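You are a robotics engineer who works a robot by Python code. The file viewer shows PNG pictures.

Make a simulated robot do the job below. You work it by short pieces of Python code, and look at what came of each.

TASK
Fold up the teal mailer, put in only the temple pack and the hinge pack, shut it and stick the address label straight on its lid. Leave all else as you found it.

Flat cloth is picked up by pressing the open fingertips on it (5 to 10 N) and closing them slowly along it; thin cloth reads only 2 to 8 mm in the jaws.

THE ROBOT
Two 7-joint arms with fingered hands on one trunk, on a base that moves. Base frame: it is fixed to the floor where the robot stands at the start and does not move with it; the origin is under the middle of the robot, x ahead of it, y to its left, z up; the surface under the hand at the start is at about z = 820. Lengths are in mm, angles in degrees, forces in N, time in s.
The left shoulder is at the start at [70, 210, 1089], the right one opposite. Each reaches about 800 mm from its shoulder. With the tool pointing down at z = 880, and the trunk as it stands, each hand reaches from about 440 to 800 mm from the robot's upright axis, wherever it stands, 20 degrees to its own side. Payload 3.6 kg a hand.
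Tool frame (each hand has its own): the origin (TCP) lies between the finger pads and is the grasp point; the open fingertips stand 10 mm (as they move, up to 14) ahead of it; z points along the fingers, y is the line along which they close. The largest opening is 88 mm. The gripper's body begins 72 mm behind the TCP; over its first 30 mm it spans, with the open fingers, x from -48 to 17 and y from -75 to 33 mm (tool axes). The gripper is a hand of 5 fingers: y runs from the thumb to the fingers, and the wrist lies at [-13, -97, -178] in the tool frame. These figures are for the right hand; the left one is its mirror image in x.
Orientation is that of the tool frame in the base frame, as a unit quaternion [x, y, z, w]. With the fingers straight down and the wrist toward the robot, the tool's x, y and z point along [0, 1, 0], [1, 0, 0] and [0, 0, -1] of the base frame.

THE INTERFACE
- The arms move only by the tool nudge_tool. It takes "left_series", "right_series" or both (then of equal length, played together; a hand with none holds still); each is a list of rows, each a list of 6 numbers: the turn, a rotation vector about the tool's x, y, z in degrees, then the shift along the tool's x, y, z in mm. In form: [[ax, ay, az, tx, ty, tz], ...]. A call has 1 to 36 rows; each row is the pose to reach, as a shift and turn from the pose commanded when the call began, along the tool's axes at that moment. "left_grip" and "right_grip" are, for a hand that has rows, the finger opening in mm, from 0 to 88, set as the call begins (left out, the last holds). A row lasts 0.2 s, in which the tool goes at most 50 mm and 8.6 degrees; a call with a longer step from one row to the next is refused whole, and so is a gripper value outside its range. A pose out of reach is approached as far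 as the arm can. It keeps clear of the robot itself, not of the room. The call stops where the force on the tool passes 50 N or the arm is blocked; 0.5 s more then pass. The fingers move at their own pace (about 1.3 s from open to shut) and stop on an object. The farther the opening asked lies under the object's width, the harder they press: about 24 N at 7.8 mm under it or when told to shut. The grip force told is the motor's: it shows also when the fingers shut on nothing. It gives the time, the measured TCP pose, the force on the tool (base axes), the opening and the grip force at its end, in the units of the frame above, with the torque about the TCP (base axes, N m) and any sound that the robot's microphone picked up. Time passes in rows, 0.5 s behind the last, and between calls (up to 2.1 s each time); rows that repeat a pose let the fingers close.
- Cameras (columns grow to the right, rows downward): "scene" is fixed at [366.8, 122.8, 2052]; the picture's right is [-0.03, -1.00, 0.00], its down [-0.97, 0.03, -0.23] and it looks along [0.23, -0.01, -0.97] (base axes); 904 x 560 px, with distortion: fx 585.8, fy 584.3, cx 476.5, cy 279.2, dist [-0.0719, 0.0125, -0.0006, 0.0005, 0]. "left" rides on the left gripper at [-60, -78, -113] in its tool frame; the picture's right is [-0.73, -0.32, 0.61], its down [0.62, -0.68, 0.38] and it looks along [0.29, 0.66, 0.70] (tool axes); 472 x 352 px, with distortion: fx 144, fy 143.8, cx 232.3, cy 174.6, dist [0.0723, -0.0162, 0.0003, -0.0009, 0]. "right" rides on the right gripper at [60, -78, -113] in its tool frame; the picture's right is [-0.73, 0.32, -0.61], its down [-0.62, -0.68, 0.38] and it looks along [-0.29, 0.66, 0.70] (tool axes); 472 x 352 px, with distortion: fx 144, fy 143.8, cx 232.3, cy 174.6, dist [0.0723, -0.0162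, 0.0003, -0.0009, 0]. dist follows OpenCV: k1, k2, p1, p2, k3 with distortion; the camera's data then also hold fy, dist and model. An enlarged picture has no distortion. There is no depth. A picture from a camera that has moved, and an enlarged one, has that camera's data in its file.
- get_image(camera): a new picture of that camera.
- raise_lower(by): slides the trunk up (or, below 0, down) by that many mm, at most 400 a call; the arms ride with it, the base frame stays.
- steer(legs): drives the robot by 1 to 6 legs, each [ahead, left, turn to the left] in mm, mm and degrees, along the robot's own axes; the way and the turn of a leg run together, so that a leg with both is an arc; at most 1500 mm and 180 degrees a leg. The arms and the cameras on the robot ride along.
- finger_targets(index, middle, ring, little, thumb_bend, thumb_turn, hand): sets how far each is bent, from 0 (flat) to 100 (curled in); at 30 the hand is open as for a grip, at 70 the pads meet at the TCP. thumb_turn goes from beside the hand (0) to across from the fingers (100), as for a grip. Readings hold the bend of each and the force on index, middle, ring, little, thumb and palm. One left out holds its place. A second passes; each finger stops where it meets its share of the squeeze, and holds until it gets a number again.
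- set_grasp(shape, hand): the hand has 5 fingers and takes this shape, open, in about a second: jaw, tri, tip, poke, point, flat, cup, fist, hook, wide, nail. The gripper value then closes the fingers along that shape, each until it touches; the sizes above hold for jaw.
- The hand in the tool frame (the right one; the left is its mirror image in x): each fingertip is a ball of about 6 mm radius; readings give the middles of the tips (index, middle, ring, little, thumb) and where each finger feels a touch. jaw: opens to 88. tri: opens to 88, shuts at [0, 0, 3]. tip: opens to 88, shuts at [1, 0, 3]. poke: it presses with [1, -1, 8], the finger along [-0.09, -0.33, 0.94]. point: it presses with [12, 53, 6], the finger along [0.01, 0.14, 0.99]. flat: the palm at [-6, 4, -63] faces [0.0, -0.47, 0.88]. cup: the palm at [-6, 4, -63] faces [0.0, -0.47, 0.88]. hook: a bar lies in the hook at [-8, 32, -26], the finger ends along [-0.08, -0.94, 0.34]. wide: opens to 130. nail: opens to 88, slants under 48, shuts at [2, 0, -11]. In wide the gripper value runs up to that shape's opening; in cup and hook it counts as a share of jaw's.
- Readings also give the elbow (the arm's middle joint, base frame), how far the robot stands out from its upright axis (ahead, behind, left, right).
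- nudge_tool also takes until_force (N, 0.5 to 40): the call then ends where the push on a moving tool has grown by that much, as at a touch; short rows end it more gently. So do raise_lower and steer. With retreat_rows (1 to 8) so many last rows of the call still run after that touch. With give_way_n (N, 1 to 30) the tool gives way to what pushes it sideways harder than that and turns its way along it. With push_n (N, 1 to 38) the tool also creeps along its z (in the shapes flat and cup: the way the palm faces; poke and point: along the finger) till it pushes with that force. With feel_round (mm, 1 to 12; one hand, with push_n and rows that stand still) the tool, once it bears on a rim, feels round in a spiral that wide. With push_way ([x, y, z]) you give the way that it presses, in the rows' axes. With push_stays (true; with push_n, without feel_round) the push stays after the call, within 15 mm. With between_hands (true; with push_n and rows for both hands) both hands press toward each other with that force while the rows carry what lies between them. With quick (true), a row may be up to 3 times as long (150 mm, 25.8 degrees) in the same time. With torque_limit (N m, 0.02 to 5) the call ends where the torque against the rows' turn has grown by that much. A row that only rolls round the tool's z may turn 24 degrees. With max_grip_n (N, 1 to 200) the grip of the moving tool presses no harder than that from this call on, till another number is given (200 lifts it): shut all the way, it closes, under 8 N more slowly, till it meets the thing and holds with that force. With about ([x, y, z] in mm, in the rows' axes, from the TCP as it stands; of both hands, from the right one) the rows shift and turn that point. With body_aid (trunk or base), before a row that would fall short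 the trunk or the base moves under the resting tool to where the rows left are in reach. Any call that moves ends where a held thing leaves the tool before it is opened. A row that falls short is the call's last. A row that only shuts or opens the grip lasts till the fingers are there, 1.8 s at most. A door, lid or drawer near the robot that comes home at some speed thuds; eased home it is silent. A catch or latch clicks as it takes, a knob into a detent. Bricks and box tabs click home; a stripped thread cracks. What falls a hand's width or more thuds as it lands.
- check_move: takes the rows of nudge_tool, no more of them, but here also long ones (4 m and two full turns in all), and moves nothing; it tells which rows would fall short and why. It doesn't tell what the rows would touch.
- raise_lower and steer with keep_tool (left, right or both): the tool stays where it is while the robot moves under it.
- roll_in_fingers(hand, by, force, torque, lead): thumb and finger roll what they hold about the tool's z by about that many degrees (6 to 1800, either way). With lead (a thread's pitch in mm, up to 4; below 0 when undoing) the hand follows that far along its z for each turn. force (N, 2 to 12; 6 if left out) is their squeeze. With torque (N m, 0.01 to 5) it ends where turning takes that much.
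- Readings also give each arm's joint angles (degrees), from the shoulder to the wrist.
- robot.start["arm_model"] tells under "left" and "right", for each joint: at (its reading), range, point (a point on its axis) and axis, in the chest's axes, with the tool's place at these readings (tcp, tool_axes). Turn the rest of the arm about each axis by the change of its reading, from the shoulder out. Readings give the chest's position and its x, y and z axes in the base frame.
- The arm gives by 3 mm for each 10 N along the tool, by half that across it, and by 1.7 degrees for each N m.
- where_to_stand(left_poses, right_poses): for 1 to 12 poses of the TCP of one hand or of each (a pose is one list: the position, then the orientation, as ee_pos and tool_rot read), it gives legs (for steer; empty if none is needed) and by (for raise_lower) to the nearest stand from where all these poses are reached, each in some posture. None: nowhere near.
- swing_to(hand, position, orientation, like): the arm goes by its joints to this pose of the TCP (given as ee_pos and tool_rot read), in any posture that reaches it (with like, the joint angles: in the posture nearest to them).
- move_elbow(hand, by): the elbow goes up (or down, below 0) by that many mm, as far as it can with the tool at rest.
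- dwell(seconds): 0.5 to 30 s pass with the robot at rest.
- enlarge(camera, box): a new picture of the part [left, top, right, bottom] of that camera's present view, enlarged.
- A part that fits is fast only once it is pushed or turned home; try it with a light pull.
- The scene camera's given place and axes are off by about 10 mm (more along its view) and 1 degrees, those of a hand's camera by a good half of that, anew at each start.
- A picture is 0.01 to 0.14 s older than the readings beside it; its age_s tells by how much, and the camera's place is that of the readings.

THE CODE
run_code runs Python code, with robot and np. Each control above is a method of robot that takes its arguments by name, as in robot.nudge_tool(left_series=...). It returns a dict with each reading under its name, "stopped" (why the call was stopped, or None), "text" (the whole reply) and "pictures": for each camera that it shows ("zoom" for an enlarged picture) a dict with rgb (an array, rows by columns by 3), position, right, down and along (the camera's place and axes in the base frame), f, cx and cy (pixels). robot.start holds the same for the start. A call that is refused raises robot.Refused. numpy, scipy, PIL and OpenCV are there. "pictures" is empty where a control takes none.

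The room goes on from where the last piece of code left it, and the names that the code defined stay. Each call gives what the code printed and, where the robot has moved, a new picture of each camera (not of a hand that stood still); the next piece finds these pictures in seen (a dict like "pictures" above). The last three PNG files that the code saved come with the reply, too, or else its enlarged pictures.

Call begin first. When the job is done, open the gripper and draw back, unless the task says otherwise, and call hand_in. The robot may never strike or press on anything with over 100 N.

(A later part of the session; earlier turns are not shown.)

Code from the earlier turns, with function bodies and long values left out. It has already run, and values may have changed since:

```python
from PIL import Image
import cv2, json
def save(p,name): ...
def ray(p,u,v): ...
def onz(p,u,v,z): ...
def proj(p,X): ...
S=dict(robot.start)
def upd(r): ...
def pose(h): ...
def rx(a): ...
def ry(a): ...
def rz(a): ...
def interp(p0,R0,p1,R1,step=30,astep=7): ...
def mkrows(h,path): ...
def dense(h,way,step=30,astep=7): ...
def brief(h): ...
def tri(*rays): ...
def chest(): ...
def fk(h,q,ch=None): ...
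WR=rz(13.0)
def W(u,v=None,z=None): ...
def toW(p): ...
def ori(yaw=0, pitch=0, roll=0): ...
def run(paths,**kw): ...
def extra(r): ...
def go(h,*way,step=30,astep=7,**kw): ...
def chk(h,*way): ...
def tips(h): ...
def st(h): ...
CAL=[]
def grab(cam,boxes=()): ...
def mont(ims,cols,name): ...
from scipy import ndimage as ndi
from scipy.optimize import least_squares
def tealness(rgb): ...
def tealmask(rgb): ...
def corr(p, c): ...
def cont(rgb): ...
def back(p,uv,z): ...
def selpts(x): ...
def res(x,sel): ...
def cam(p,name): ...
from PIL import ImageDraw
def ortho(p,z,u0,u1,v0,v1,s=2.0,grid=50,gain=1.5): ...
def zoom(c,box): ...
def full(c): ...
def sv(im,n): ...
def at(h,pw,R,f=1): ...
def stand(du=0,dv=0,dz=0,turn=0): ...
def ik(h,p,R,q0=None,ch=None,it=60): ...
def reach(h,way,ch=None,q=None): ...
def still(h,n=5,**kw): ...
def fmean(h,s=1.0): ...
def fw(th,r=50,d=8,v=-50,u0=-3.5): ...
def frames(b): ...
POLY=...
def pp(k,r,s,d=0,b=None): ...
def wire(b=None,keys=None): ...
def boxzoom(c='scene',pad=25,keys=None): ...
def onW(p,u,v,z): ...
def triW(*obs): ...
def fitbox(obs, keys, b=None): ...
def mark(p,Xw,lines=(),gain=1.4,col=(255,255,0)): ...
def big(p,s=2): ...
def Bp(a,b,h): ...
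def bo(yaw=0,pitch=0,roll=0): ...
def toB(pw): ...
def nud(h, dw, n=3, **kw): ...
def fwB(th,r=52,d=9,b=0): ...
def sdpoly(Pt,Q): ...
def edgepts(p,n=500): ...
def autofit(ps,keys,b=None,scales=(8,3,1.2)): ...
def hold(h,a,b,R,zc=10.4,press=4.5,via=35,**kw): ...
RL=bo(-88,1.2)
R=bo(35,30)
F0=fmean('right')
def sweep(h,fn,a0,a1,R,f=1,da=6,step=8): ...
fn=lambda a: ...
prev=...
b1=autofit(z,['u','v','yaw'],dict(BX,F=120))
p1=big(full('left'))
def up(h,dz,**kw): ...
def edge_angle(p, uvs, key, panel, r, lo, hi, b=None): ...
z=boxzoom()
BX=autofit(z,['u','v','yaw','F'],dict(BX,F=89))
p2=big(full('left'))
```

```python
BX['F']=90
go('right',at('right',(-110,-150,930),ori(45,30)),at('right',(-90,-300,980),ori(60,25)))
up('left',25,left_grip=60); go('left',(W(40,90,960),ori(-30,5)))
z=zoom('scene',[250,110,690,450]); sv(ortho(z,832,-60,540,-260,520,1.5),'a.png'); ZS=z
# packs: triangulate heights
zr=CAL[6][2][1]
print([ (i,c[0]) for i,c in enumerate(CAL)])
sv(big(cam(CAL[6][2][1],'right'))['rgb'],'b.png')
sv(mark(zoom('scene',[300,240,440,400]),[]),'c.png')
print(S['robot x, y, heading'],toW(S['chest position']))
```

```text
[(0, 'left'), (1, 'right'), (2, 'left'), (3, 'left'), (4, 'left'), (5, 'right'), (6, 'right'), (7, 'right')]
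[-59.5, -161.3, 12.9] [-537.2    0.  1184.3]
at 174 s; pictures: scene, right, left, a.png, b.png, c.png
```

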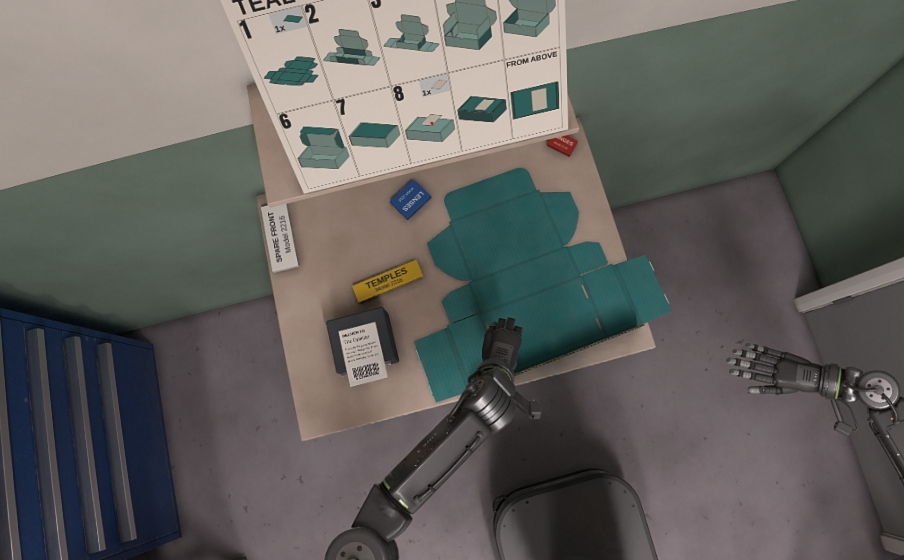

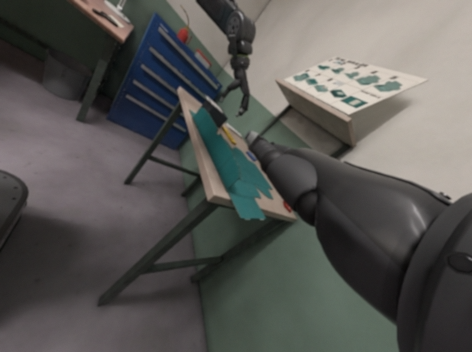

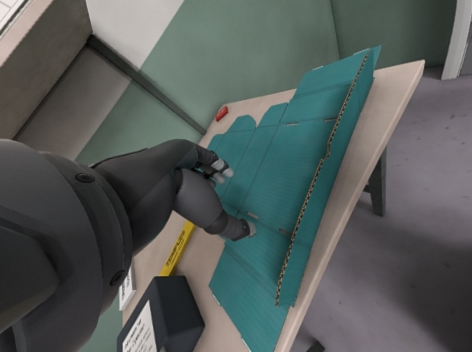

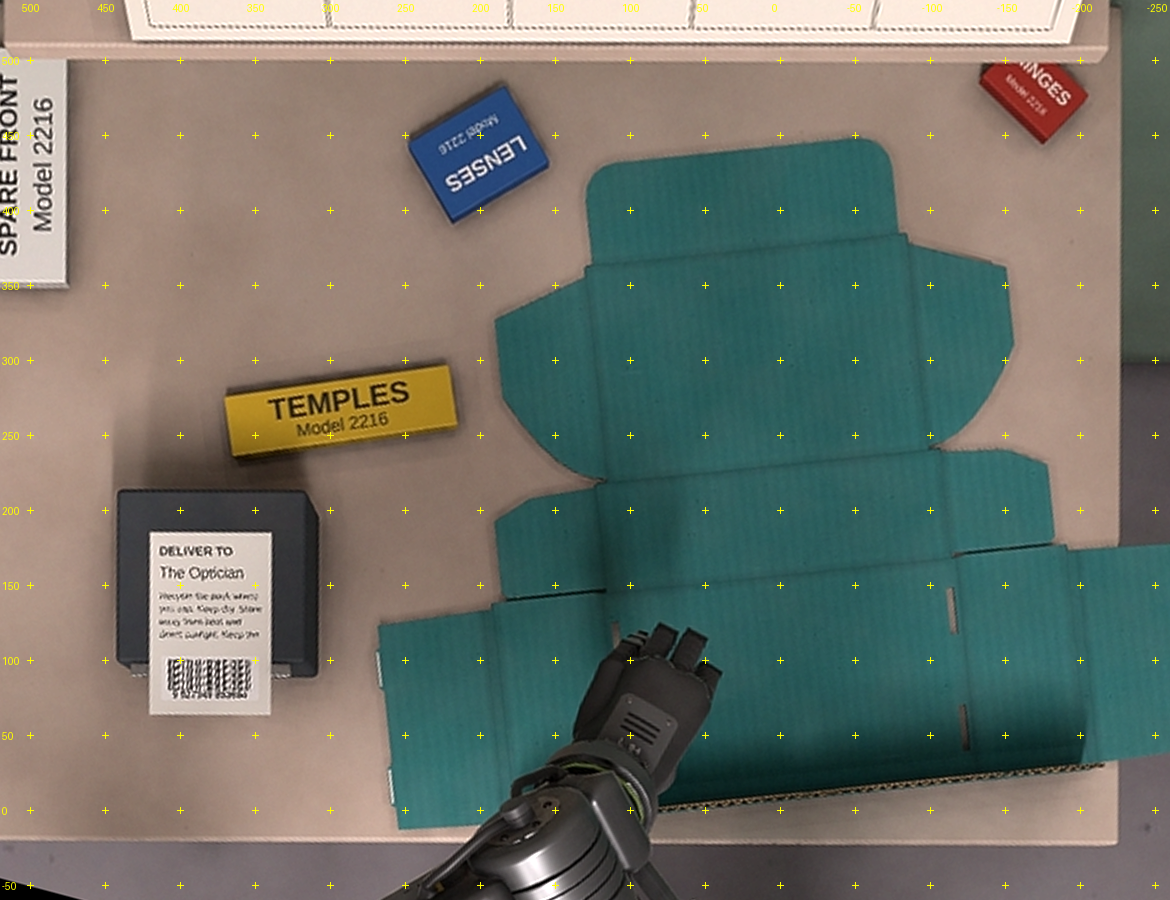

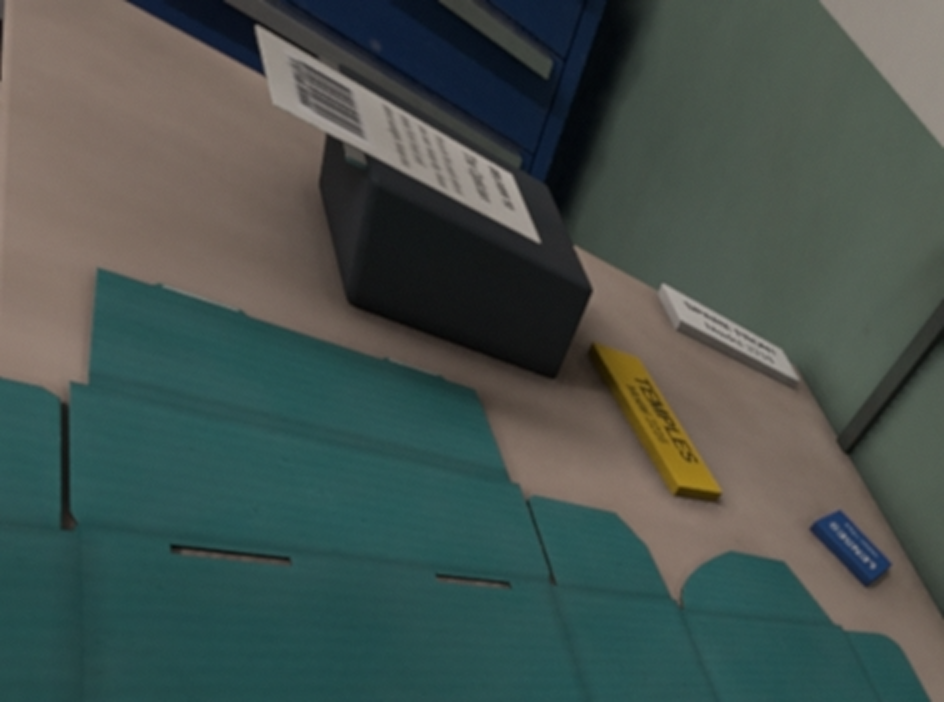

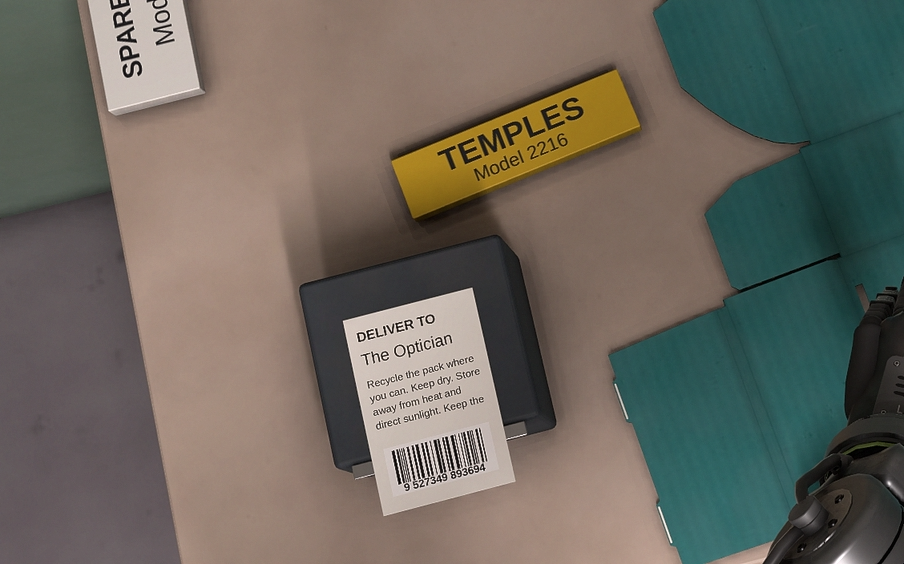

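```python
pb=big(cam(CAL[6][2][1],'right')); pc=zoom('scene',[300,240,440,400])
for n,a,b in (('lab nl',(254,26),(384,516)),('lab nr',(273,103),(515,482)),('lab fr',(540,241),(473,288)),('disp fr',(590,291),(500,237)),('temp nr',(681,489),(640,126)),('temp fr',(720,492),(617,70))):
    print(n,triW((pb,*a),(pc,*b)))
OBJ=dict(hinge=[(447,-177),(476,-204),(518,-160),(488,-133)],lens=[(393,219),(431,154),(483,182),(446,248)],temple=[(257,214),(297,220),(278,371),(236,366)],disp=[(88,305),(205,305),(205,428),(88,428)])
MCP=np.array([[9,13,-58],[-9,15,-55],[-25,11,-58],[-39,3,-64]],float);FLEN=np.array([(40,39),(43,41),(41,39),(35,35)],float)
def capsules(h,p,R,ft=None):
    m=np.array([-1,1,1]) if h=='left' else np.ones(3)
    ft=np.array(S[h+'_fingertips'] if ft is None else ft,float)*m
    C=[]
    for i in range(4):
        a,t=MCP[i],ft[i];l1,l2=FLEN[i];d=np.linalg.norm(t-a);e=(t-a)/d
        if d<60: l2=max(28,l2-(60-d)*0.4)
        x=(d*d+l1*l1-l2*l2)/(2*d);hh=np.sqrt(max(0,l1*l1-x*x));n=np.cross(e,[1,0,0]);n/=np.linalg.norm(n)
        pip=a+e*x+n*hh;C+=[('f%d'%i,a,pip,9.5),('t%d'%i,pip,t,7.5)]
    tb=np.array([10,-28,-85.]);mid=tb+(ft[4]-tb)*0.45
    C+=[('thb',tb,mid,16),('tht',mid,ft[4],8.5)]
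    for i in(0,1,2,3): C.append(('palm',MCP[i]+[0,-5,-5],np.array([-13+(MCP[i][0]+14)*0.6,-38,-104.]),15))
    C+=[('cuff',np.array([-13,-66,-137.]),np.array([-13,-70,-142.]),37),('wrist',np.array([-13,-90,-168.]),np.array([-13,-97,-178.]),44),
        ('cam',np.array([60,-78,-113.]),np.array([63,-85,-121.]),17),('brk',np.array([63,-85,-121.]),np.array([15,-70,-138.]),9)]
    return [(n,toW(p+R@(a*m)),toW(p+R@(b*m)),r) for n,a,b,r in C]
def spheres(h,p,R,ft=None):
    N=[];X=[];Rr=[]
    for n,a,b,r in capsules(h,p,R,ft):
        k=max(2,int(np.linalg.norm(b-a)/6)+1)
        for q in np.linspace(a,b,k): N.append(n);X.append(q);Rr.append(r)
    return N,np.array(X),np.array(Rr)
def dbox(X,lo,hi):
    d=np.maximum(np.array(lo)-X,X-np.array(hi));return np.linalg.norm(np.maximum(d,0),axis=1)+np.minimum(d.max(1),0)
ENV=dict(table=((-20,-229,800),(535,520,820)),disp=((86,303,820),(207,432,895)),label=((55,320,885),(180,405,912)),shelf=((330,-215,1195),(540,520,1500)),wall=((540,-1000,0),(600,1000,2000)))
def clear(h,p,R,b=None,ft=None,lim=12,other=None,skip=()):
    N,X,Rr=spheres(h,p,R,ft);out=[];f=frames(b or BX)
    for k,Pg in POLY.items():
        if k in skip: continue
        o,e1,e2,n=f[k];D=X-o;s=np.maximum(sdpoly(np.stack([D@e1,D@e2],1),np.array(Pg,float)),0)
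        d=np.hypot(s,np.maximum(abs(D@n+1)-1.5,0))-Rr;i=d.argmin()
        if d[i]<lim: out.append((round(float(d[i])),k,N[i]))
    for k,(lo,hi) in ENV.items():
        d=dbox(X,lo,hi)-Rr;i=d.argmin()
        if d[i]<lim and k not in skip: out.append((round(float(d[i])),k,N[i]))
    if other is not None:
        oh='left' if h=='right' else 'right';N2,X2,R2=spheres(oh,*(pose(oh) if other is True else other))
        d=np.linalg.norm(X[:,None]-X2[None],axis=2)-Rr[:,None]-R2[None];i,j=np.unravel_index(d.argmin(),d.shape)
        if d[i,j]<lim+15: out.append((round(float(d[i,j])),'hand:'+N2[j],N[i]))
    return sorted(out)
def drawhand(p,h,im=None):
    I=Image.fromarray(mark(p,[]) if im is None else im);d=ImageDraw.Draw(I);N,X,Rr=spheres(h,*pose(h))
    for (u,v),x,r in zip(proj(p,W(X)),X,Rr):
        s=r*p['f']/((W(x)-p['position'])@p['along']);d.ellipse([u-s,v-s,u+s,v+s],outline=(255,120,0))
    return np.array(I)
z=zoom('scene',[440,300,580,440]);z2=zoom('scene',[715,320,904,450])
mont([drawhand(z,'left'),drawhand(z2,'right')],1,'a.png')
sv(drawhand(big(zoom('right',[190,0,290,130])),'left'),'b.png')
def boxat(t):
    # drag path of the blank
    K=np.array([[0,9,-16.4,5.9],[.15,-12,-16,3],[.7,-5,-35,-42],[1,48,-37,-60]])
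    return dict(BX,**{k:float(np.interp(t,K[:,0],K[:,i+1])) for i,k in enumerate(('u','v','yaw'))})
for t in np.linspace(0,1,15):
    b=boxat(t);ws=wire(b)[:len(POLY)]
    com=pp('floor',156,0,0,b)
    print(round(t,2),com[:2],{k:round(float(min(sdpoly(np.array(o,float),np.array(L)[:-1,:2]).min() for L in ws))) for k,o in OBJ.items()})
```

```text
lab nl (array([ 57.1, 407.3, 897.2]), [0.3, 0.3])
lab nr (array([ 56.9, 331.3, 897.9]), [0.8, 0.8])
lab fr (array([170.9, 329.6, 899.9]), [0.5, 0.5])
disp fr (array([197.2, 308.4, 894.8]), [0.4, 0.4])
temp nr (array([258.2, 214.7, 831.7]), [1.7, 1.7])
temp fr (array([294.9, 220.8, 834. ]), [0.0, 0.0])
0.0 [164.2  -0.4] {'hinge': 76, 'lens': 29, 'temple': 33, 'disp': 40}
0.07 [154.5  -3.9] {'hinge': 74, 'lens': 40, 'temple': 39, 'disp': 42}
0.14 [144.8  -7.5] {'hinge': 76, 'lens': 52, 'temple': 43, 'disp': 44}
0.21 [144.7 -24.4] {'hinge': 54, 'lens': 88, 'temple': 76, 'disp': 55}
0.29 [144.2 -42.7] {'hinge': 37, 'lens': 95, 'temple': 87, 'disp': 65}
0.36 [142.  -60.8] {'hinge': 41, 'lens': 114, 'temple': 61, 'disp': 70}
0.43 [138.3 -78.4] {'hinge': 41, 'lens': 146, 'temple': 50, 'disp': 77}
0.5 [133.1 -95.6] {'hinge': 36, 'lens': 166, 'temple': 61, 'disp': 95}
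0.57 [ 126.4 -112. ] {'hinge': 35, 'lens': 164, 'temple': 75, 'disp': 119}
0.64 [ 118.3 -127.6] {'hinge': 64, 'lens': 168, 'temple': 84, 'disp': 132}
0.71 [ 111.9 -141.2] {'hinge': 89, 'lens': 168, 'temple': 87, 'disp': 146}
0.79 [ 116.2 -149.9] {'hinge': 79, 'lens': 166, 'temple': 82, 'disp': 160}
0.86 [ 120. -158.] {'hinge': 79, 'lens': 166, 'temple': 87, 'disp': 180}
0.93 [ 123.3 -165.4] {'hinge': 89, 'lens': 163, 'temple': 103, 'disp': 202}
1.0 [ 126.  -172.1] {'hinge': 103, 'lens': 156, 'temple': 124, 'disp': 226}
at 174 s; pictures: a.png, b.png
```

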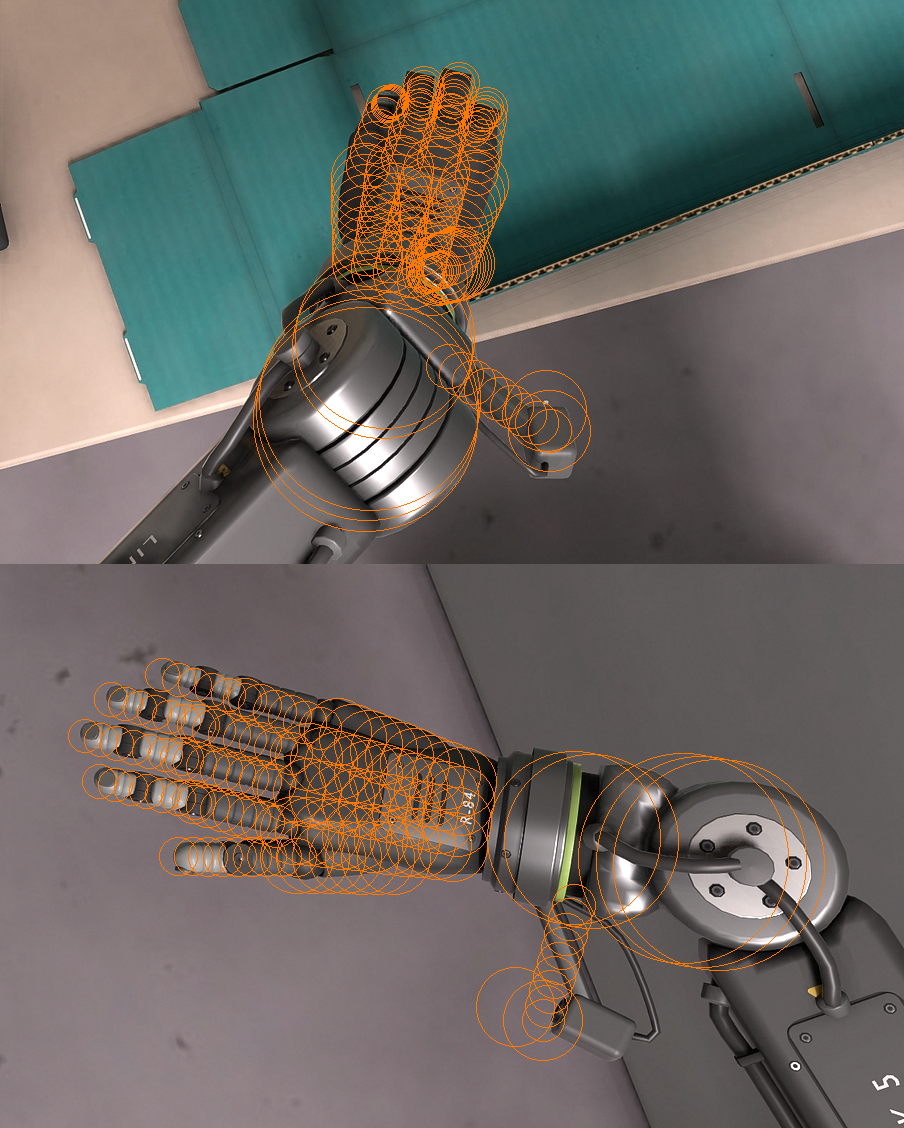

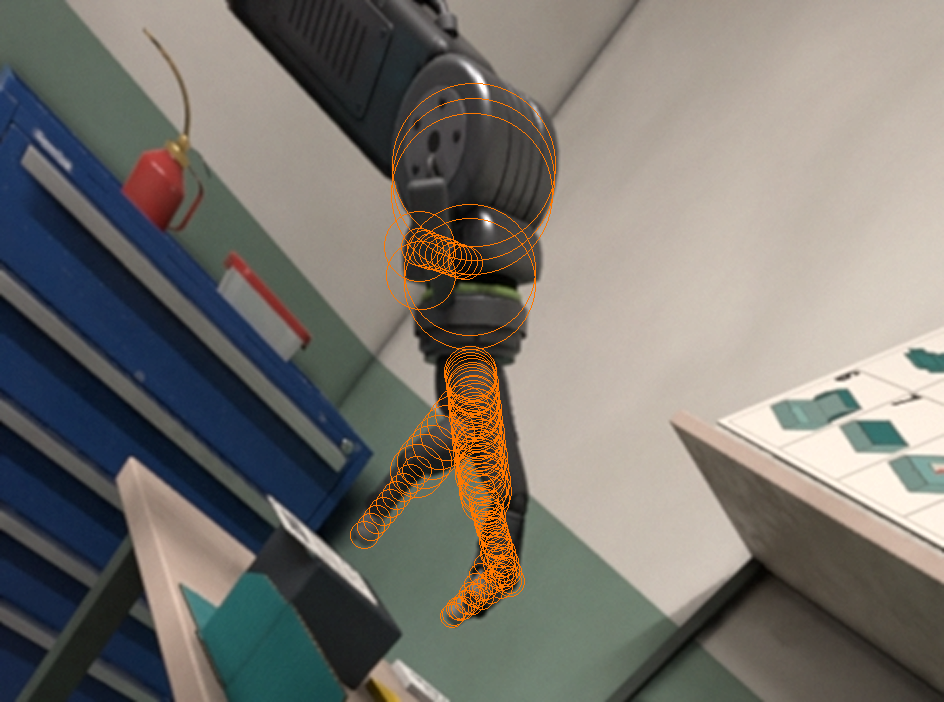

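```python
MCP=np.array([[9,19,-63],[-9,22,-60],[-25,17,-63],[-39,8,-68]],float);FLEN=np.array([(38,38),(42,41),(40,38),(35,34)],float)
_caps=capsules
def capsules(h,p,R,ft=None):
    m=np.array([-1,1,1]) if h=='left' else np.ones(3)
    C=[c for c in _caps(h,p,R,ft) if c[0] not in('palm','cuff','wrist','cam','brk')]
    D=[('palm',MCP[i]+[0,-11,-6],np.array([-13+(MCP[i][0]+14)*0.55,-34,-106.]),17) for i in range(4)]
    D+=[('cuff',np.array([-13,-59,-128.]),np.array([-13,-70,-142.]),36),('wrist',np.array([-13,-92,-171.]),np.array([-13,-100,-182.]),47),
        ('cam',np.array([61,-81,-116.]),np.array([72,-104,-140.]),16),('brk',np.array([63,-85,-121.]),np.array([15,-66,-133.]),10)]
    return C+[(n,toW(p+R@(a*m)),toW(p+R@(b*m)),r) for n,a,b,r in D]
def withbox(b,fun):
    global BX
    old=BX;BX=b
    try: return fun()
    finally: BX=old
def pinchF(b): return withbox(b,lambda:(W(Bp(-1.5,35,48)),bo(0,0)))
BE=boxat(1)
def bwB(th,r=55,d=11,b=-85):
    t=np.radians(th); return Bp(150.5+r*np.cos(t)+d*np.sin(t),b,r*np.sin(t)-d*np.cos(t))
ch=stand(97,-140,0)
print('drag',reach('left',[pinchF(boxat(t)) for t in (0,.15,.4,.7,1)],ch))
JAW75=np.array([[-5,43,3],[9,44,3],[23,44,0],[36,42,-15],[0,-44,1.]])
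LH=withbox(BE,lambda:(W(Bp(76,-62,9)),bo(0,1.2)))
print('hold',reach('left',[LH],ch),clear('left',*LH,dict(BE,B=95),JAW75,20))
for yaw,pit in ((80,35),(70,35),(80,20)):
    R=ori(yaw,pit);ways=[withbox(BE,lambda:at('right',bwB(a),R,0)) for a in (-15,0,30,60,95,126)]
    print(yaw,pit,reach('right',ways,ch))
    for a,w in zip((0,0,30,60,95,126),ways): print('   ',a,clear('right',*w,dict(BE,B=a),lim=8,other=LH+(JAW75,)))
```

```text
drag ok j6:4, ok j6:4, ok j4:16, ok j4:25, ok j6:36
hold ok j6:37 [(-1, 'floor', 'tht'), (1, 'table', 'tht'), (5, 'B', 'f1'), (20, 'L', 'f1')]
80 35 ok j6:13, ok j6:16, ok j6:21, ok j6:27, ok j6:34, ok j6:39
    0 [(-17, 'LR', 'cuff'), (2, 'L', 'f1'), (7, 'B', 'f1')]
    0 [(-20, 'LR', 'cuff'), (-10, 'L', 'f1'), (-4, 'B', 't1'), (3, 'BR', 'tht')]
    30 [(1, 'B', 't0'), (6, 'L', 't0'), (8, 'LR', 'f0')]
    60 [(1, 'B', 't0')]
    95 [(1, 'B', 't0'), (16, 'hand:f1', 't1')]
    126 [(-4, 'hand:f1', 't1'), (1, 'B', 't0')]
70 35 ok j6:26, ok j6:28, ok j6:33, ok j6:38, ok j6:45, ok j6:51
    0 [(0, 'LR', 'cuff'), (2, 'L', 'f1'), (6, 'B', 'f1'), (7, 'BR', 'f0')]
    0 [(-12, 'LR', 'palm'), (-10, 'L', 'f1'), (-4, 'B', 't0'), (1, 'BR', 'f0')]
    30 [(1, 'B', 't0'), (5, 'L', 't0'), (5, 'LR', 'f0'), (6, 'BR', 'tht')]
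    60 [(1, 'B', 't0'), (7, 'BR', 'tht')]
    95 [(1, 'B', 't0'), (6, 'BR', 'tht'), (20, 'hand:f1', 't1')]
    126 [(-3, 'hand:f1', 't1'), (1, 'B', 't0'), (3, 'BR', 'tht')]
80 20 ok j6:23, ok j6:26, ok j6:29, ok j6:33, ok j6:38, ok j6:43
    0 [(-17, 'LR', 'palm'), (-15, 'L', 'palm'), (-3, 'B', 'f0'), (4, 'BR', 'f0')]
    0 [(-12, 'LR', 'thb'), (-9, 'L', 'f2'), (-8, 'B', 't0'), (-7, 'BR', 'tht')]
    30 [(-2, 'L', 'f0'), (-2, 'LR', 'f0'), (0, 'B', 't0'), (1, 'BR', 'tht')]
    60 [(1, 'B', 't0')]
    95 [(1, 'B', 't0'), (16, 'hand:f1', 't1')]
    126 [(-5, 'hand:f1', 't1'), (1, 'B', 't0')]
at 174 s; pictures: none, as the robot has not moved
```

```python
upd(robot.steer(legs=[[97,-140,0]])); print(toW(S['chest position']),S['robot x, y, heading']); st('left'); st('right')
def pinchF(b): return withbox(b,lambda:(W(Bp(-1.5,35,50)),bo(0,6)))
p,R=pinchF(BX)
print(chk('left',(p+[0,0,70],R),(p,R),*[pinchF(boxat(t)) for t in (.15,.4,.7,1)]))
go('left',(p+[0,0,75],R),left_grip=40); print(clear('left',p,R,lim=20))
go('left',(p,R),step=10); st('left')
z=boxzoom(); BX=autofit(z,['u','v','yaw','F']); sv(mark(big(full('left')),tips('left'),wire(BX,['floor','F'])),'a.png')
```

```text
[-442.  -139.2 1183.2] [63.6, -276.0, 12.8]
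left: W [135.3 -50.5 959.9] F [-0.4 -0.6 -0.3] ff [0.0, 0.1, 0.0, 0.1, 0.0, 0.0] w 60.7 q [ 81  42 -87 102  58 -53  38]
right: W [ -39.6 -496.1  931.9] F [ 0.6  0.5 -0.3] ff [0.0, 0.0, 0.0, 0.0, 0.0, 0.0] w 0.0 q [-36  72  25 104 -46  54 101]
left hand would fall short: row 6 (row 6: joint 3 at its end (1 is at the shoulder); short by 13.0 mm and 4.0 degrees; another posture of the arm reaches the last pose; with body_aid the robot looks for a place from which the rows are in reach)
[(16, 'F', 't0')]
left: W [  4.   19.  872.4] F [-0.1  1.   0.2] ff [0.0, 0.1, 0.0, 0.0, 0.0, 0.1] w 39.7 q [  86   49 -119  131   22  -77  107]
{'u': 9.1, 'v': -16.2, 'yaw': 5.9, 'F': 90.0} inl 0.78
at 181 s; pictures: scene, right, left, a.png
```

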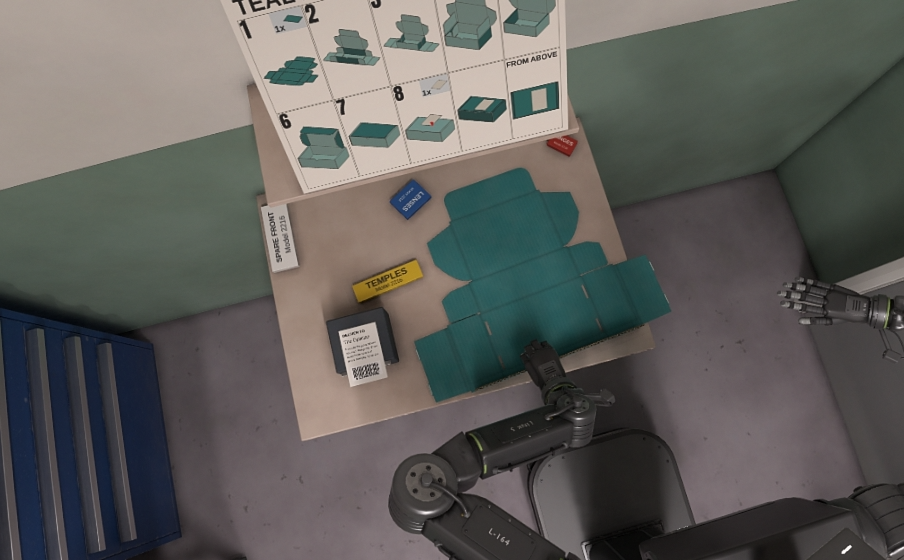

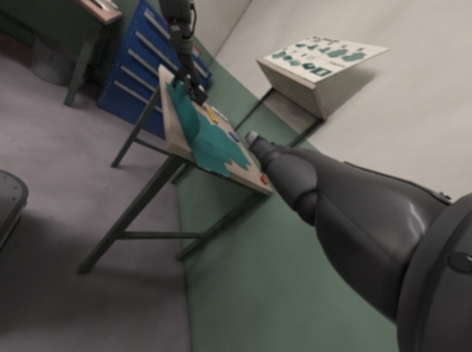

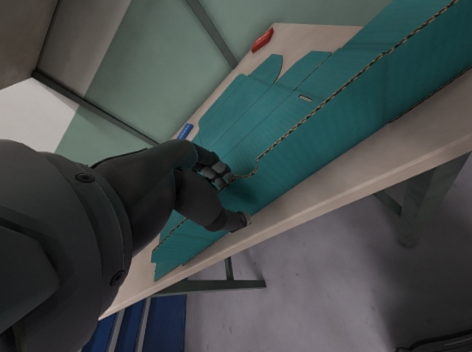

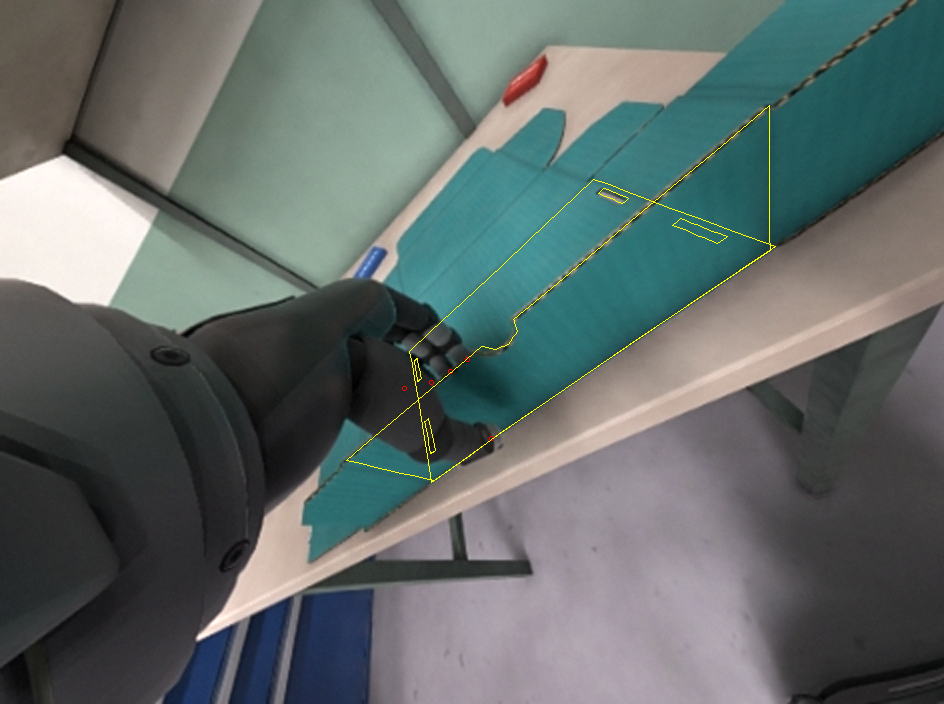

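```python
sc=full('scene'); print('door',onW(sc,800,305,0),onW(sc,860,480,0),S['stands out'],toW(S['right_elbow']))
r=still('left',6,left_grip=0,max_grip_n=12); st('left'); print(S['left_fingertips'],S['left_finger_force'])
r=go('left',*[pinchF(boxat(t)) for t in np.linspace(0,0.45,10)[1:]],step=6,astep=2); st('left')
z=boxzoom(pad=60); BX=autofit(z,['u','v','yaw'],boxat(0.45),scales=(20,8,3,1.2)); print(boxat(0.45)); sv(mark(z,[],wire()),'a.png')
print(chk('left',*[pinchF(boxat(t)) for t in (.6,.7,.85,1)]))
```

```text
door [    7.8 -1063.5     0. ] [ -630.8 -1045.4     0. ] [499.0, 267.0, 496.0, 579.0] [-406.1 -643.4 1102. ]
left: W [  4.   18.9 872.3] F [0.1 1.  0. ] ff [5.3, 3.8, 0.8, 1.0, 10.6, 0.1] w 0.0 q [  86   49 -119  131   22  -76  107]
[[-5.5, 3.9, 3.4], [8.4, 3.2, 3.3], [23.3, 2.5, -0.5], [35.6, 1.7, -10.0], [0.1, -7.1, 2.5]] 11.9
left: W [  2.2   6.1 873.7] F [0.7 0.2 0.1] ff [8.5, 2.6, 0.1, 0.0, 11.4, 0.0] w 0.0 q [  91   56 -123  130   20  -50   85]
{'u': 11.4, 'v': -28.4, 'yaw': 5.4} inl 0.7
{'u': -8.18181818181818, 'v': -26.363636363636367, 'yaw': -21.54545454545455, 'z': 821.5, 'F': 90.0, 'B': 0, 'L': 0, 'T': 0, 'FL': 0, 'FR': 0, 'BL': 0, 'BR': 0, 'LL': 0, 'LR': 0, 'SL': 0, 'SR': 0, 'TL': 0, 'TR': 0, 'IL': 0, 'IR': 0}
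every row is in reach
at 189 s; pictures: scene, left, a.png
```

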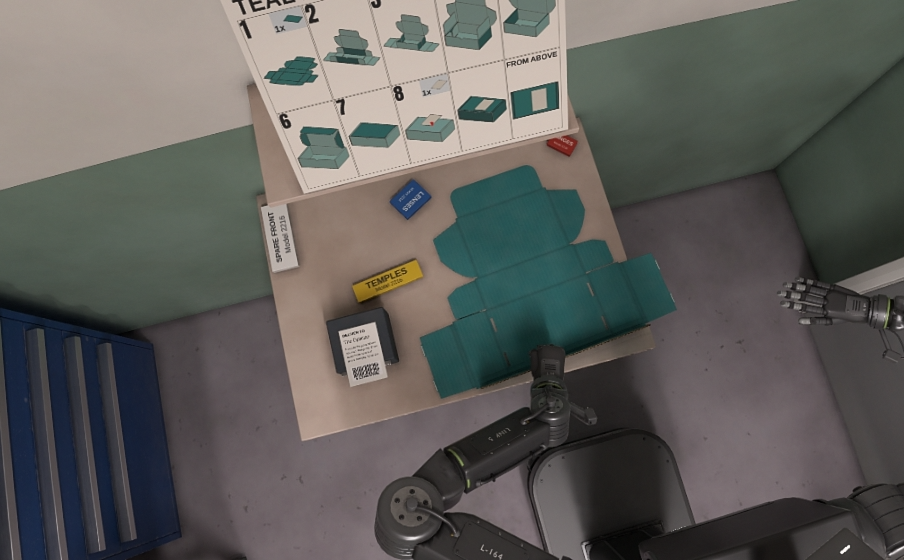

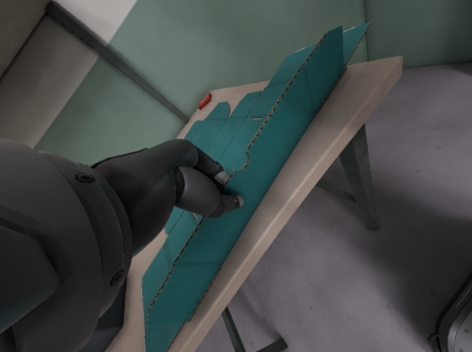

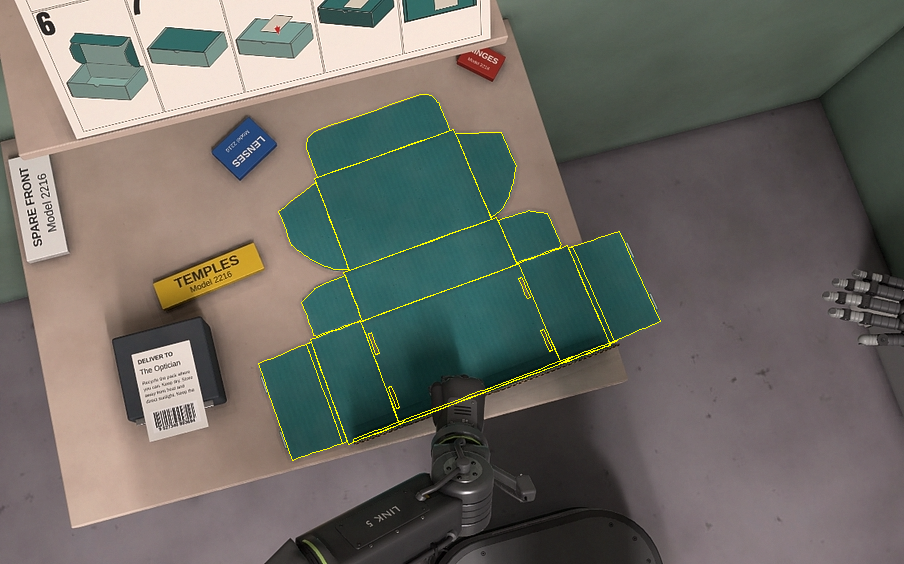

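```python
upd(robot.set_grasp(shape='poke',hand='right')); upd(robot.dwell(seconds=1.5)); print(S['right_fingertips'])
B0=dict(BX); pv=toB(toW(S['left_ee_pos'])); print(pv)
def boxat(t):
    K=np.array([[0,B0['u'],B0['v'],B0['yaw']],[.12,-14,-22,3],[.6,-10,-30,-36],[1,48,-37,-60]])
    return dict(B0,**{k:float(np.interp(t,K[:,0],K[:,i+1])) for i,k in enumerate(('u','v','yaw'))})
RR=ori(25,8)
def rp(b,h=-10,da=0): return withbox(b,lambda:at('right',Bp(153+da,-248,h),RR,0))
def lp(b): return withbox(b,lambda:(W(Bp(pv[0],pv[1],50.5)),ori(min(-21.5,b['yaw']+5),6)))
for t in np.linspace(0,1,9):
    b=boxat(t);ws=wire(b)[:len(POLY)]
    print(round(t,2),toW(rp(b)[0]),{k:round(float(min(sdpoly(np.array(o,float),np.array(L)[:-1,:2]).min() for L in ws))) for k,o in OBJ.items()},clear('right',*rp(b),b))
print(chk('right',rp(B0,90,20),rp(B0,-10,20),*[rp(boxat(t)) for t in np.linspace(0,1,6)]))
print(chk('left',*[lp(boxat(t)) for t in np.linspace(0,1,6)]))
```

```text
[[2.2, -1.7, 1.8], [-8.0, -3.1, -39.6], [-21.3, -6.1, -45.5], [-31.6, -7.4, -51.3], [4.8, -2.7, -34.4]]
[-5.9 35.  51.6]
0.0 [ 189.2 -262.3  814. ] {'hinge': 61, 'lens': 43, 'temple': 48, 'disp': 53} [(3, 'IR', 't0')]
0.12 [ 152.3 -264.3  814. ] {'hinge': 74, 'lens': 62, 'temple': 52, 'disp': 51} [(3, 'IR', 't0')]
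0.25 [ 108.3 -291.5  814. ] {'hinge': 38, 'lens': 98, 'temple': 91, 'disp': 68} [(3, 'IR', 't0')]
0.38 [  60.6 -310.4  814. ] {'hinge': 44, 'lens': 136, 'temple': 55, 'disp': 75} [(3, 'IR', 't0')]
0.5 [  10.7 -320.5  814. ] {'hinge': 36, 'lens': 167, 'temple': 68, 'disp': 102} [(2, 'IR', 't0')]
0.62 [ -33.7 -321.7  814. ] {'hinge': 65, 'lens': 167, 'temple': 83, 'disp': 130} [(1, 'IR', 't0')]
0.75 [ -53.2 -317.6  814. ] {'hinge': 76, 'lens': 158, 'temple': 77, 'disp': 150} [(1, 'IR', 't0')]
0.88 [ -71.5 -308.6  814. ] {'hinge': 76, 'lens': 162, 'temple': 89, 'disp': 185} [(0, 'IR', 't0')]
1.0 [ -88.  -294.9  814. ] {'hinge': 103, 'lens': 156, 'temple': 124, 'disp': 226} [(-1, 'IR', 't0')]
every row is in reach
every row is in reach
at 191 s; pictures: scene
```

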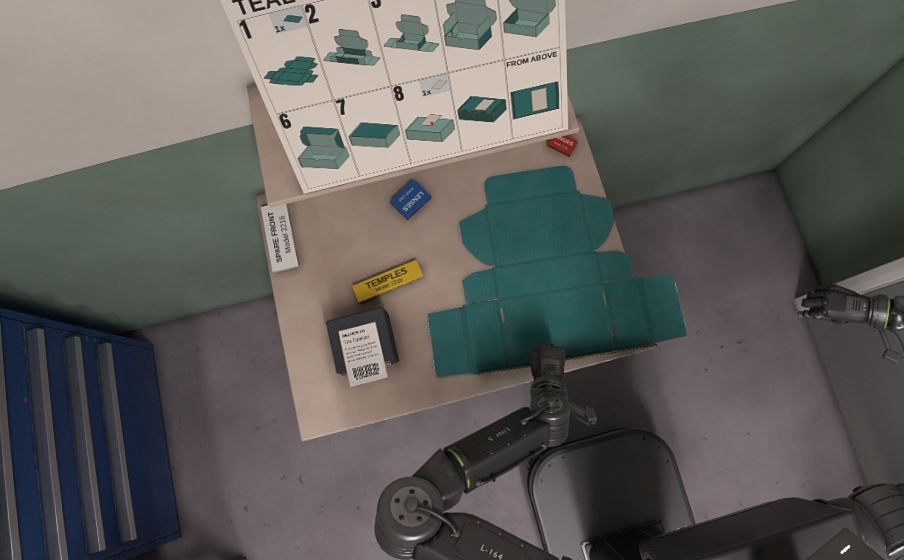

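```python
z=boxzoom(pad=60); BX=autofit(z,['u','v','yaw'],dict(BX,yaw=-10,u=2),scales=(20,8,3,1.2))
for i in range(2):
    upd(robot.dwell(seconds=2)); z=boxzoom(pad=40); BX=autofit(z,['u','v','yaw'],scales=(10,3,1.2)); st('left')
sv(mark(z,[],wire()),'a.png'); sv(mark(big(full('left')),tips('left'),wire(BX,['floor','F'])),'b.png')
print(S['left_fingertips'],toB(tips('left')))
```

```text
{'u': 5.2, 'v': -29.7, 'yaw': -5.8} inl 0.65
{'u': 5.0, 'v': -29.5, 'yaw': -5.8} inl 0.86
left: W [  2.2   6.  873.6] F [-0.1  0.3  0. ] ff [6.8, 3.8, 0.1, 0.0, 10.6, 0.0] w 0.0 q [  91   56 -123  130   20  -50   85]
{'u': 5.0, 'v': -29.5, 'yaw': -5.8} inl 0.86
left: W [  2.2   6.  873.6] F [-0.1  1.   0.3] ff [7.0, 3.2, 0.1, 0.0, 10.3, 0.0] w 0.0 q [  91   56 -123  130   20  -50   85]
[[-4.8, 6.0, 3.5], [10.0, 3.3, 2.3], [22.6, 1.5, -0.5], [35.7, 0.8, -10.0], [0.4, -5.8, 2.7]] [[ -1.5  28.7  48.8]
 [ -0.3  43.7  49.6]
 [  1.   56.4  52.1]
 [  2.9  69.6  61.4]
 [-11.6  36.8  48.3]]
at 195 s; pictures: scene, a.png, b.png
```

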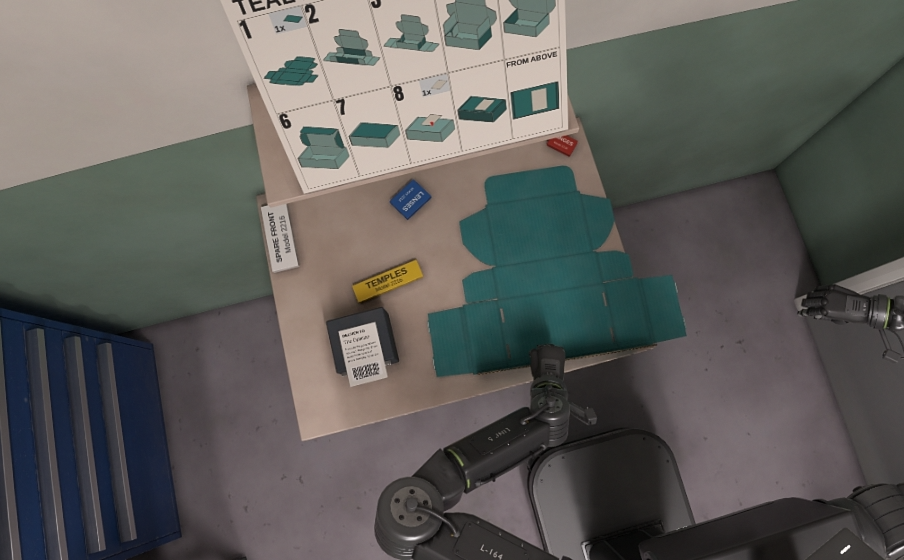

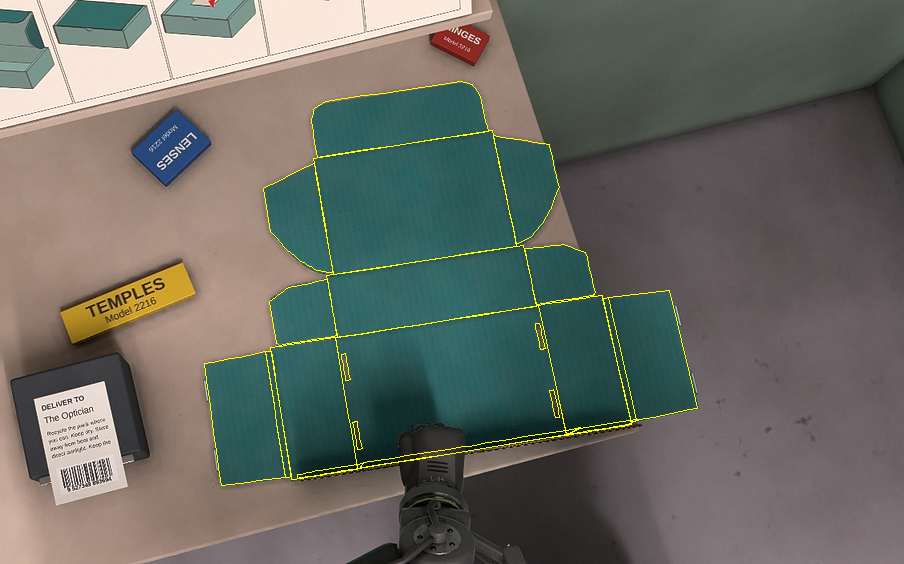

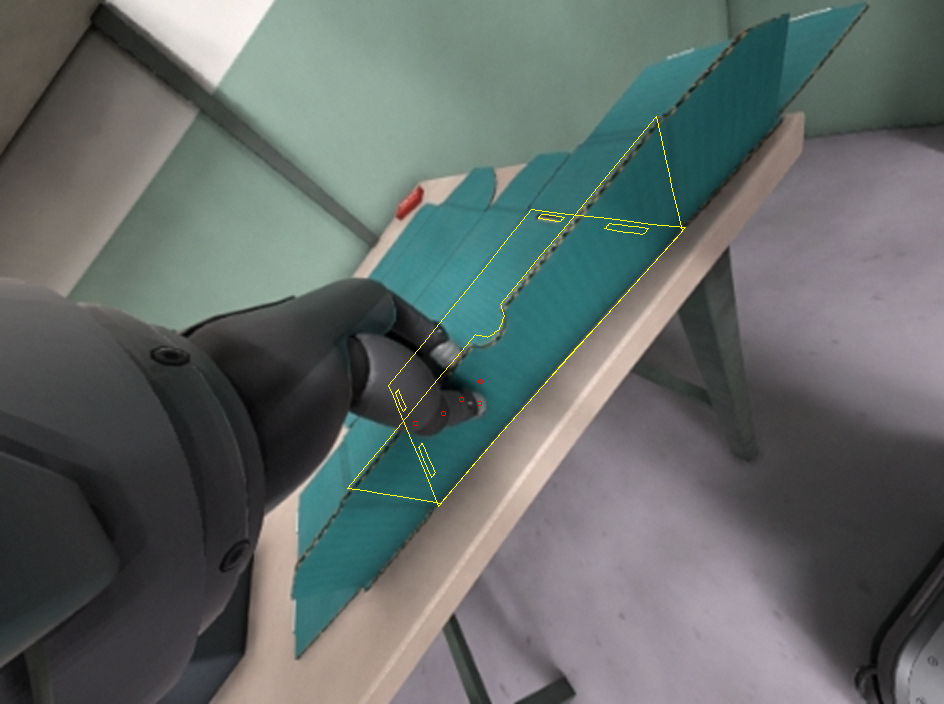

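```python
B0=dict(BX); pv=np.array([-4,35.5,50.5])
def boxat(t):
    K=np.array([[0,B0['u'],B0['v'],B0['yaw']],[.12,-18,-22,-7],[.6,-14,-26,-36],[1,48,-37,-60]])
    return dict(B0,**{k:float(np.interp(t,K[:,0],K[:,i+1])) for i,k in enumerate(('u','v','yaw'))})
def lp(b): return withbox(b,lambda:(W(Bp(*pv)),ori(min(-21.5+(B0['yaw']-b['yaw'])*0.0,b['yaw']-2),6)))
print([round(float(min(sdpoly(np.array(OBJ['hinge'],float),np.array(L)[:-1,:2]).min() for L in wire(boxat(t))[:len(POLY)]))) for t in np.linspace(0,1,15)])
go('right',rp(B0,90,20),rp(B0,-10,20),step=25); st('right'); print(toB(tips('right'))[0])
go('right',rp(B0,-10,3),step=5)
ts=np.linspace(0,0.5,25)[1:]
r=run({'left':[lp(boxat(t)) for t in ts],'right':[rp(boxat(t)) for t in ts]}); st('left'); st('right')
z=boxzoom(pad=90); BX=autofit(z,['u','v','yaw'],boxat(.5),scales=(20,8,3,1.2)); print({k:boxat(.5)[k] for k in('u','v','yaw')}); sv(mark(z,[],wire()),'a.png')
```

```text
[23, 35, 44, 48, 50, 48, 44, 41, 51, 70, 86, 75, 75, 87, 103]
right: W [ 151.9 -294.6  817.1] F [-0.2  0.1 -0.3] ff [0.0, 0.0, 0.1, 0.0, 0.0, 0.1] w 0.0 q [  22   13  -13   89 -153   64  167]
[ 172.8 -247.3   -7.2]
left: W [  0.2   7.6 872.8] F [-0.1  1.2  0.6] ff [3.5, 3.2, 0.7, 2.6, 10.4, 0.0] w 0.0 q [  94   58 -126  128   24  -39   73]
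right: W [  -5.1 -321.5  813.5] F [0.5 0.2 0.1] ff [0.6, 0.0, 0.1, 0.1, 0.0, 0.0] w 0.0 q [  -8   17   -4  123 -154   69  168]
{'u': -13.2, 'v': -23.9, 'yaw': -28.3} inl 0.53
{'u': -14.833333333333332, 'v': -25.166666666666668, 'yaw': -29.958333333333336}
at 207 s; pictures: scene, right, left, a.png
```

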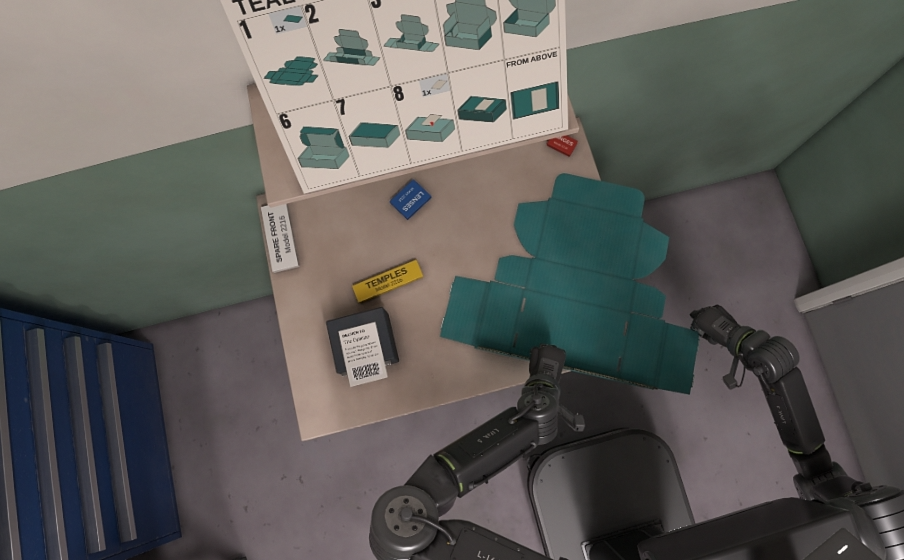

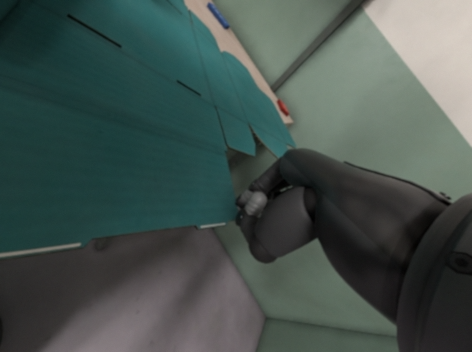

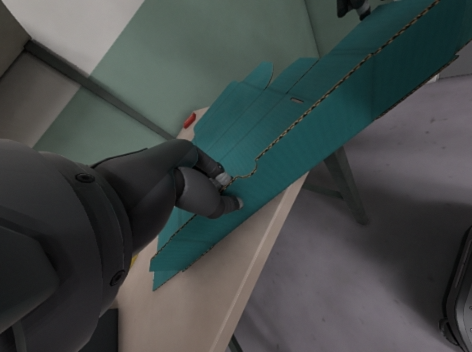

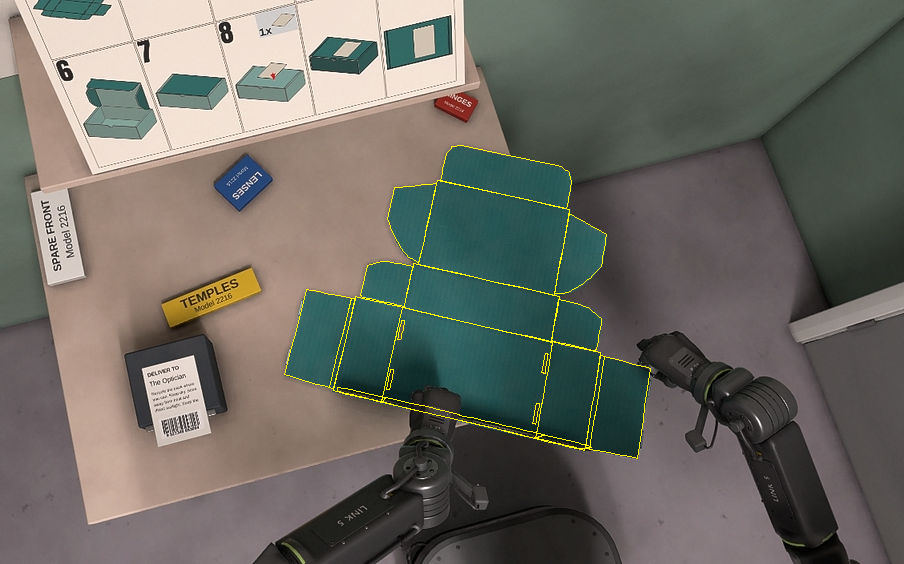

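```python
ts=np.linspace(0.5,1,27)[1:]
print(chk('right',*[rp(boxat(t)) for t in ts[::4]],rp(boxat(1))));print(chk('left',*[lp(boxat(t)) for t in ts[::4]],lp(boxat(1))))
r=run({'left':[lp(boxat(t)) for t in ts],'right':[rp(boxat(t)) for t in ts]}); st('left'); st('right')
upd(robot.dwell(seconds=1))
z=boxzoom(pad=90); BX=autofit(z,['u','v','yaw'],boxat(1),scales=(20,8,3,1.2)); sv(mark(z,[],wire()),'a.png')
```

```text
every row is in reach
every row is in reach
left: W [ 76.6 -16.3 874.1] F [-0.6  0.1 -0.8] ff [2.7, 3.4, 1.2, 2.3, 10.3, 0.0] w 0.0 q [  95   46 -123  100  108  -19  -25]
right: W [ -90.7 -294.3  815.1] F [ 0.8 -0.6  0.8] ff [0.4, 0.1, 0.1, 0.0, 0.0, 0.0] w 0.0 q [ -24   11   -3  137 -160   68  166]
{'u': 51.9, 'v': -36.6, 'yaw': -58.8} inl 0.54
at 214 s; pictures: scene, right, left, a.png
```

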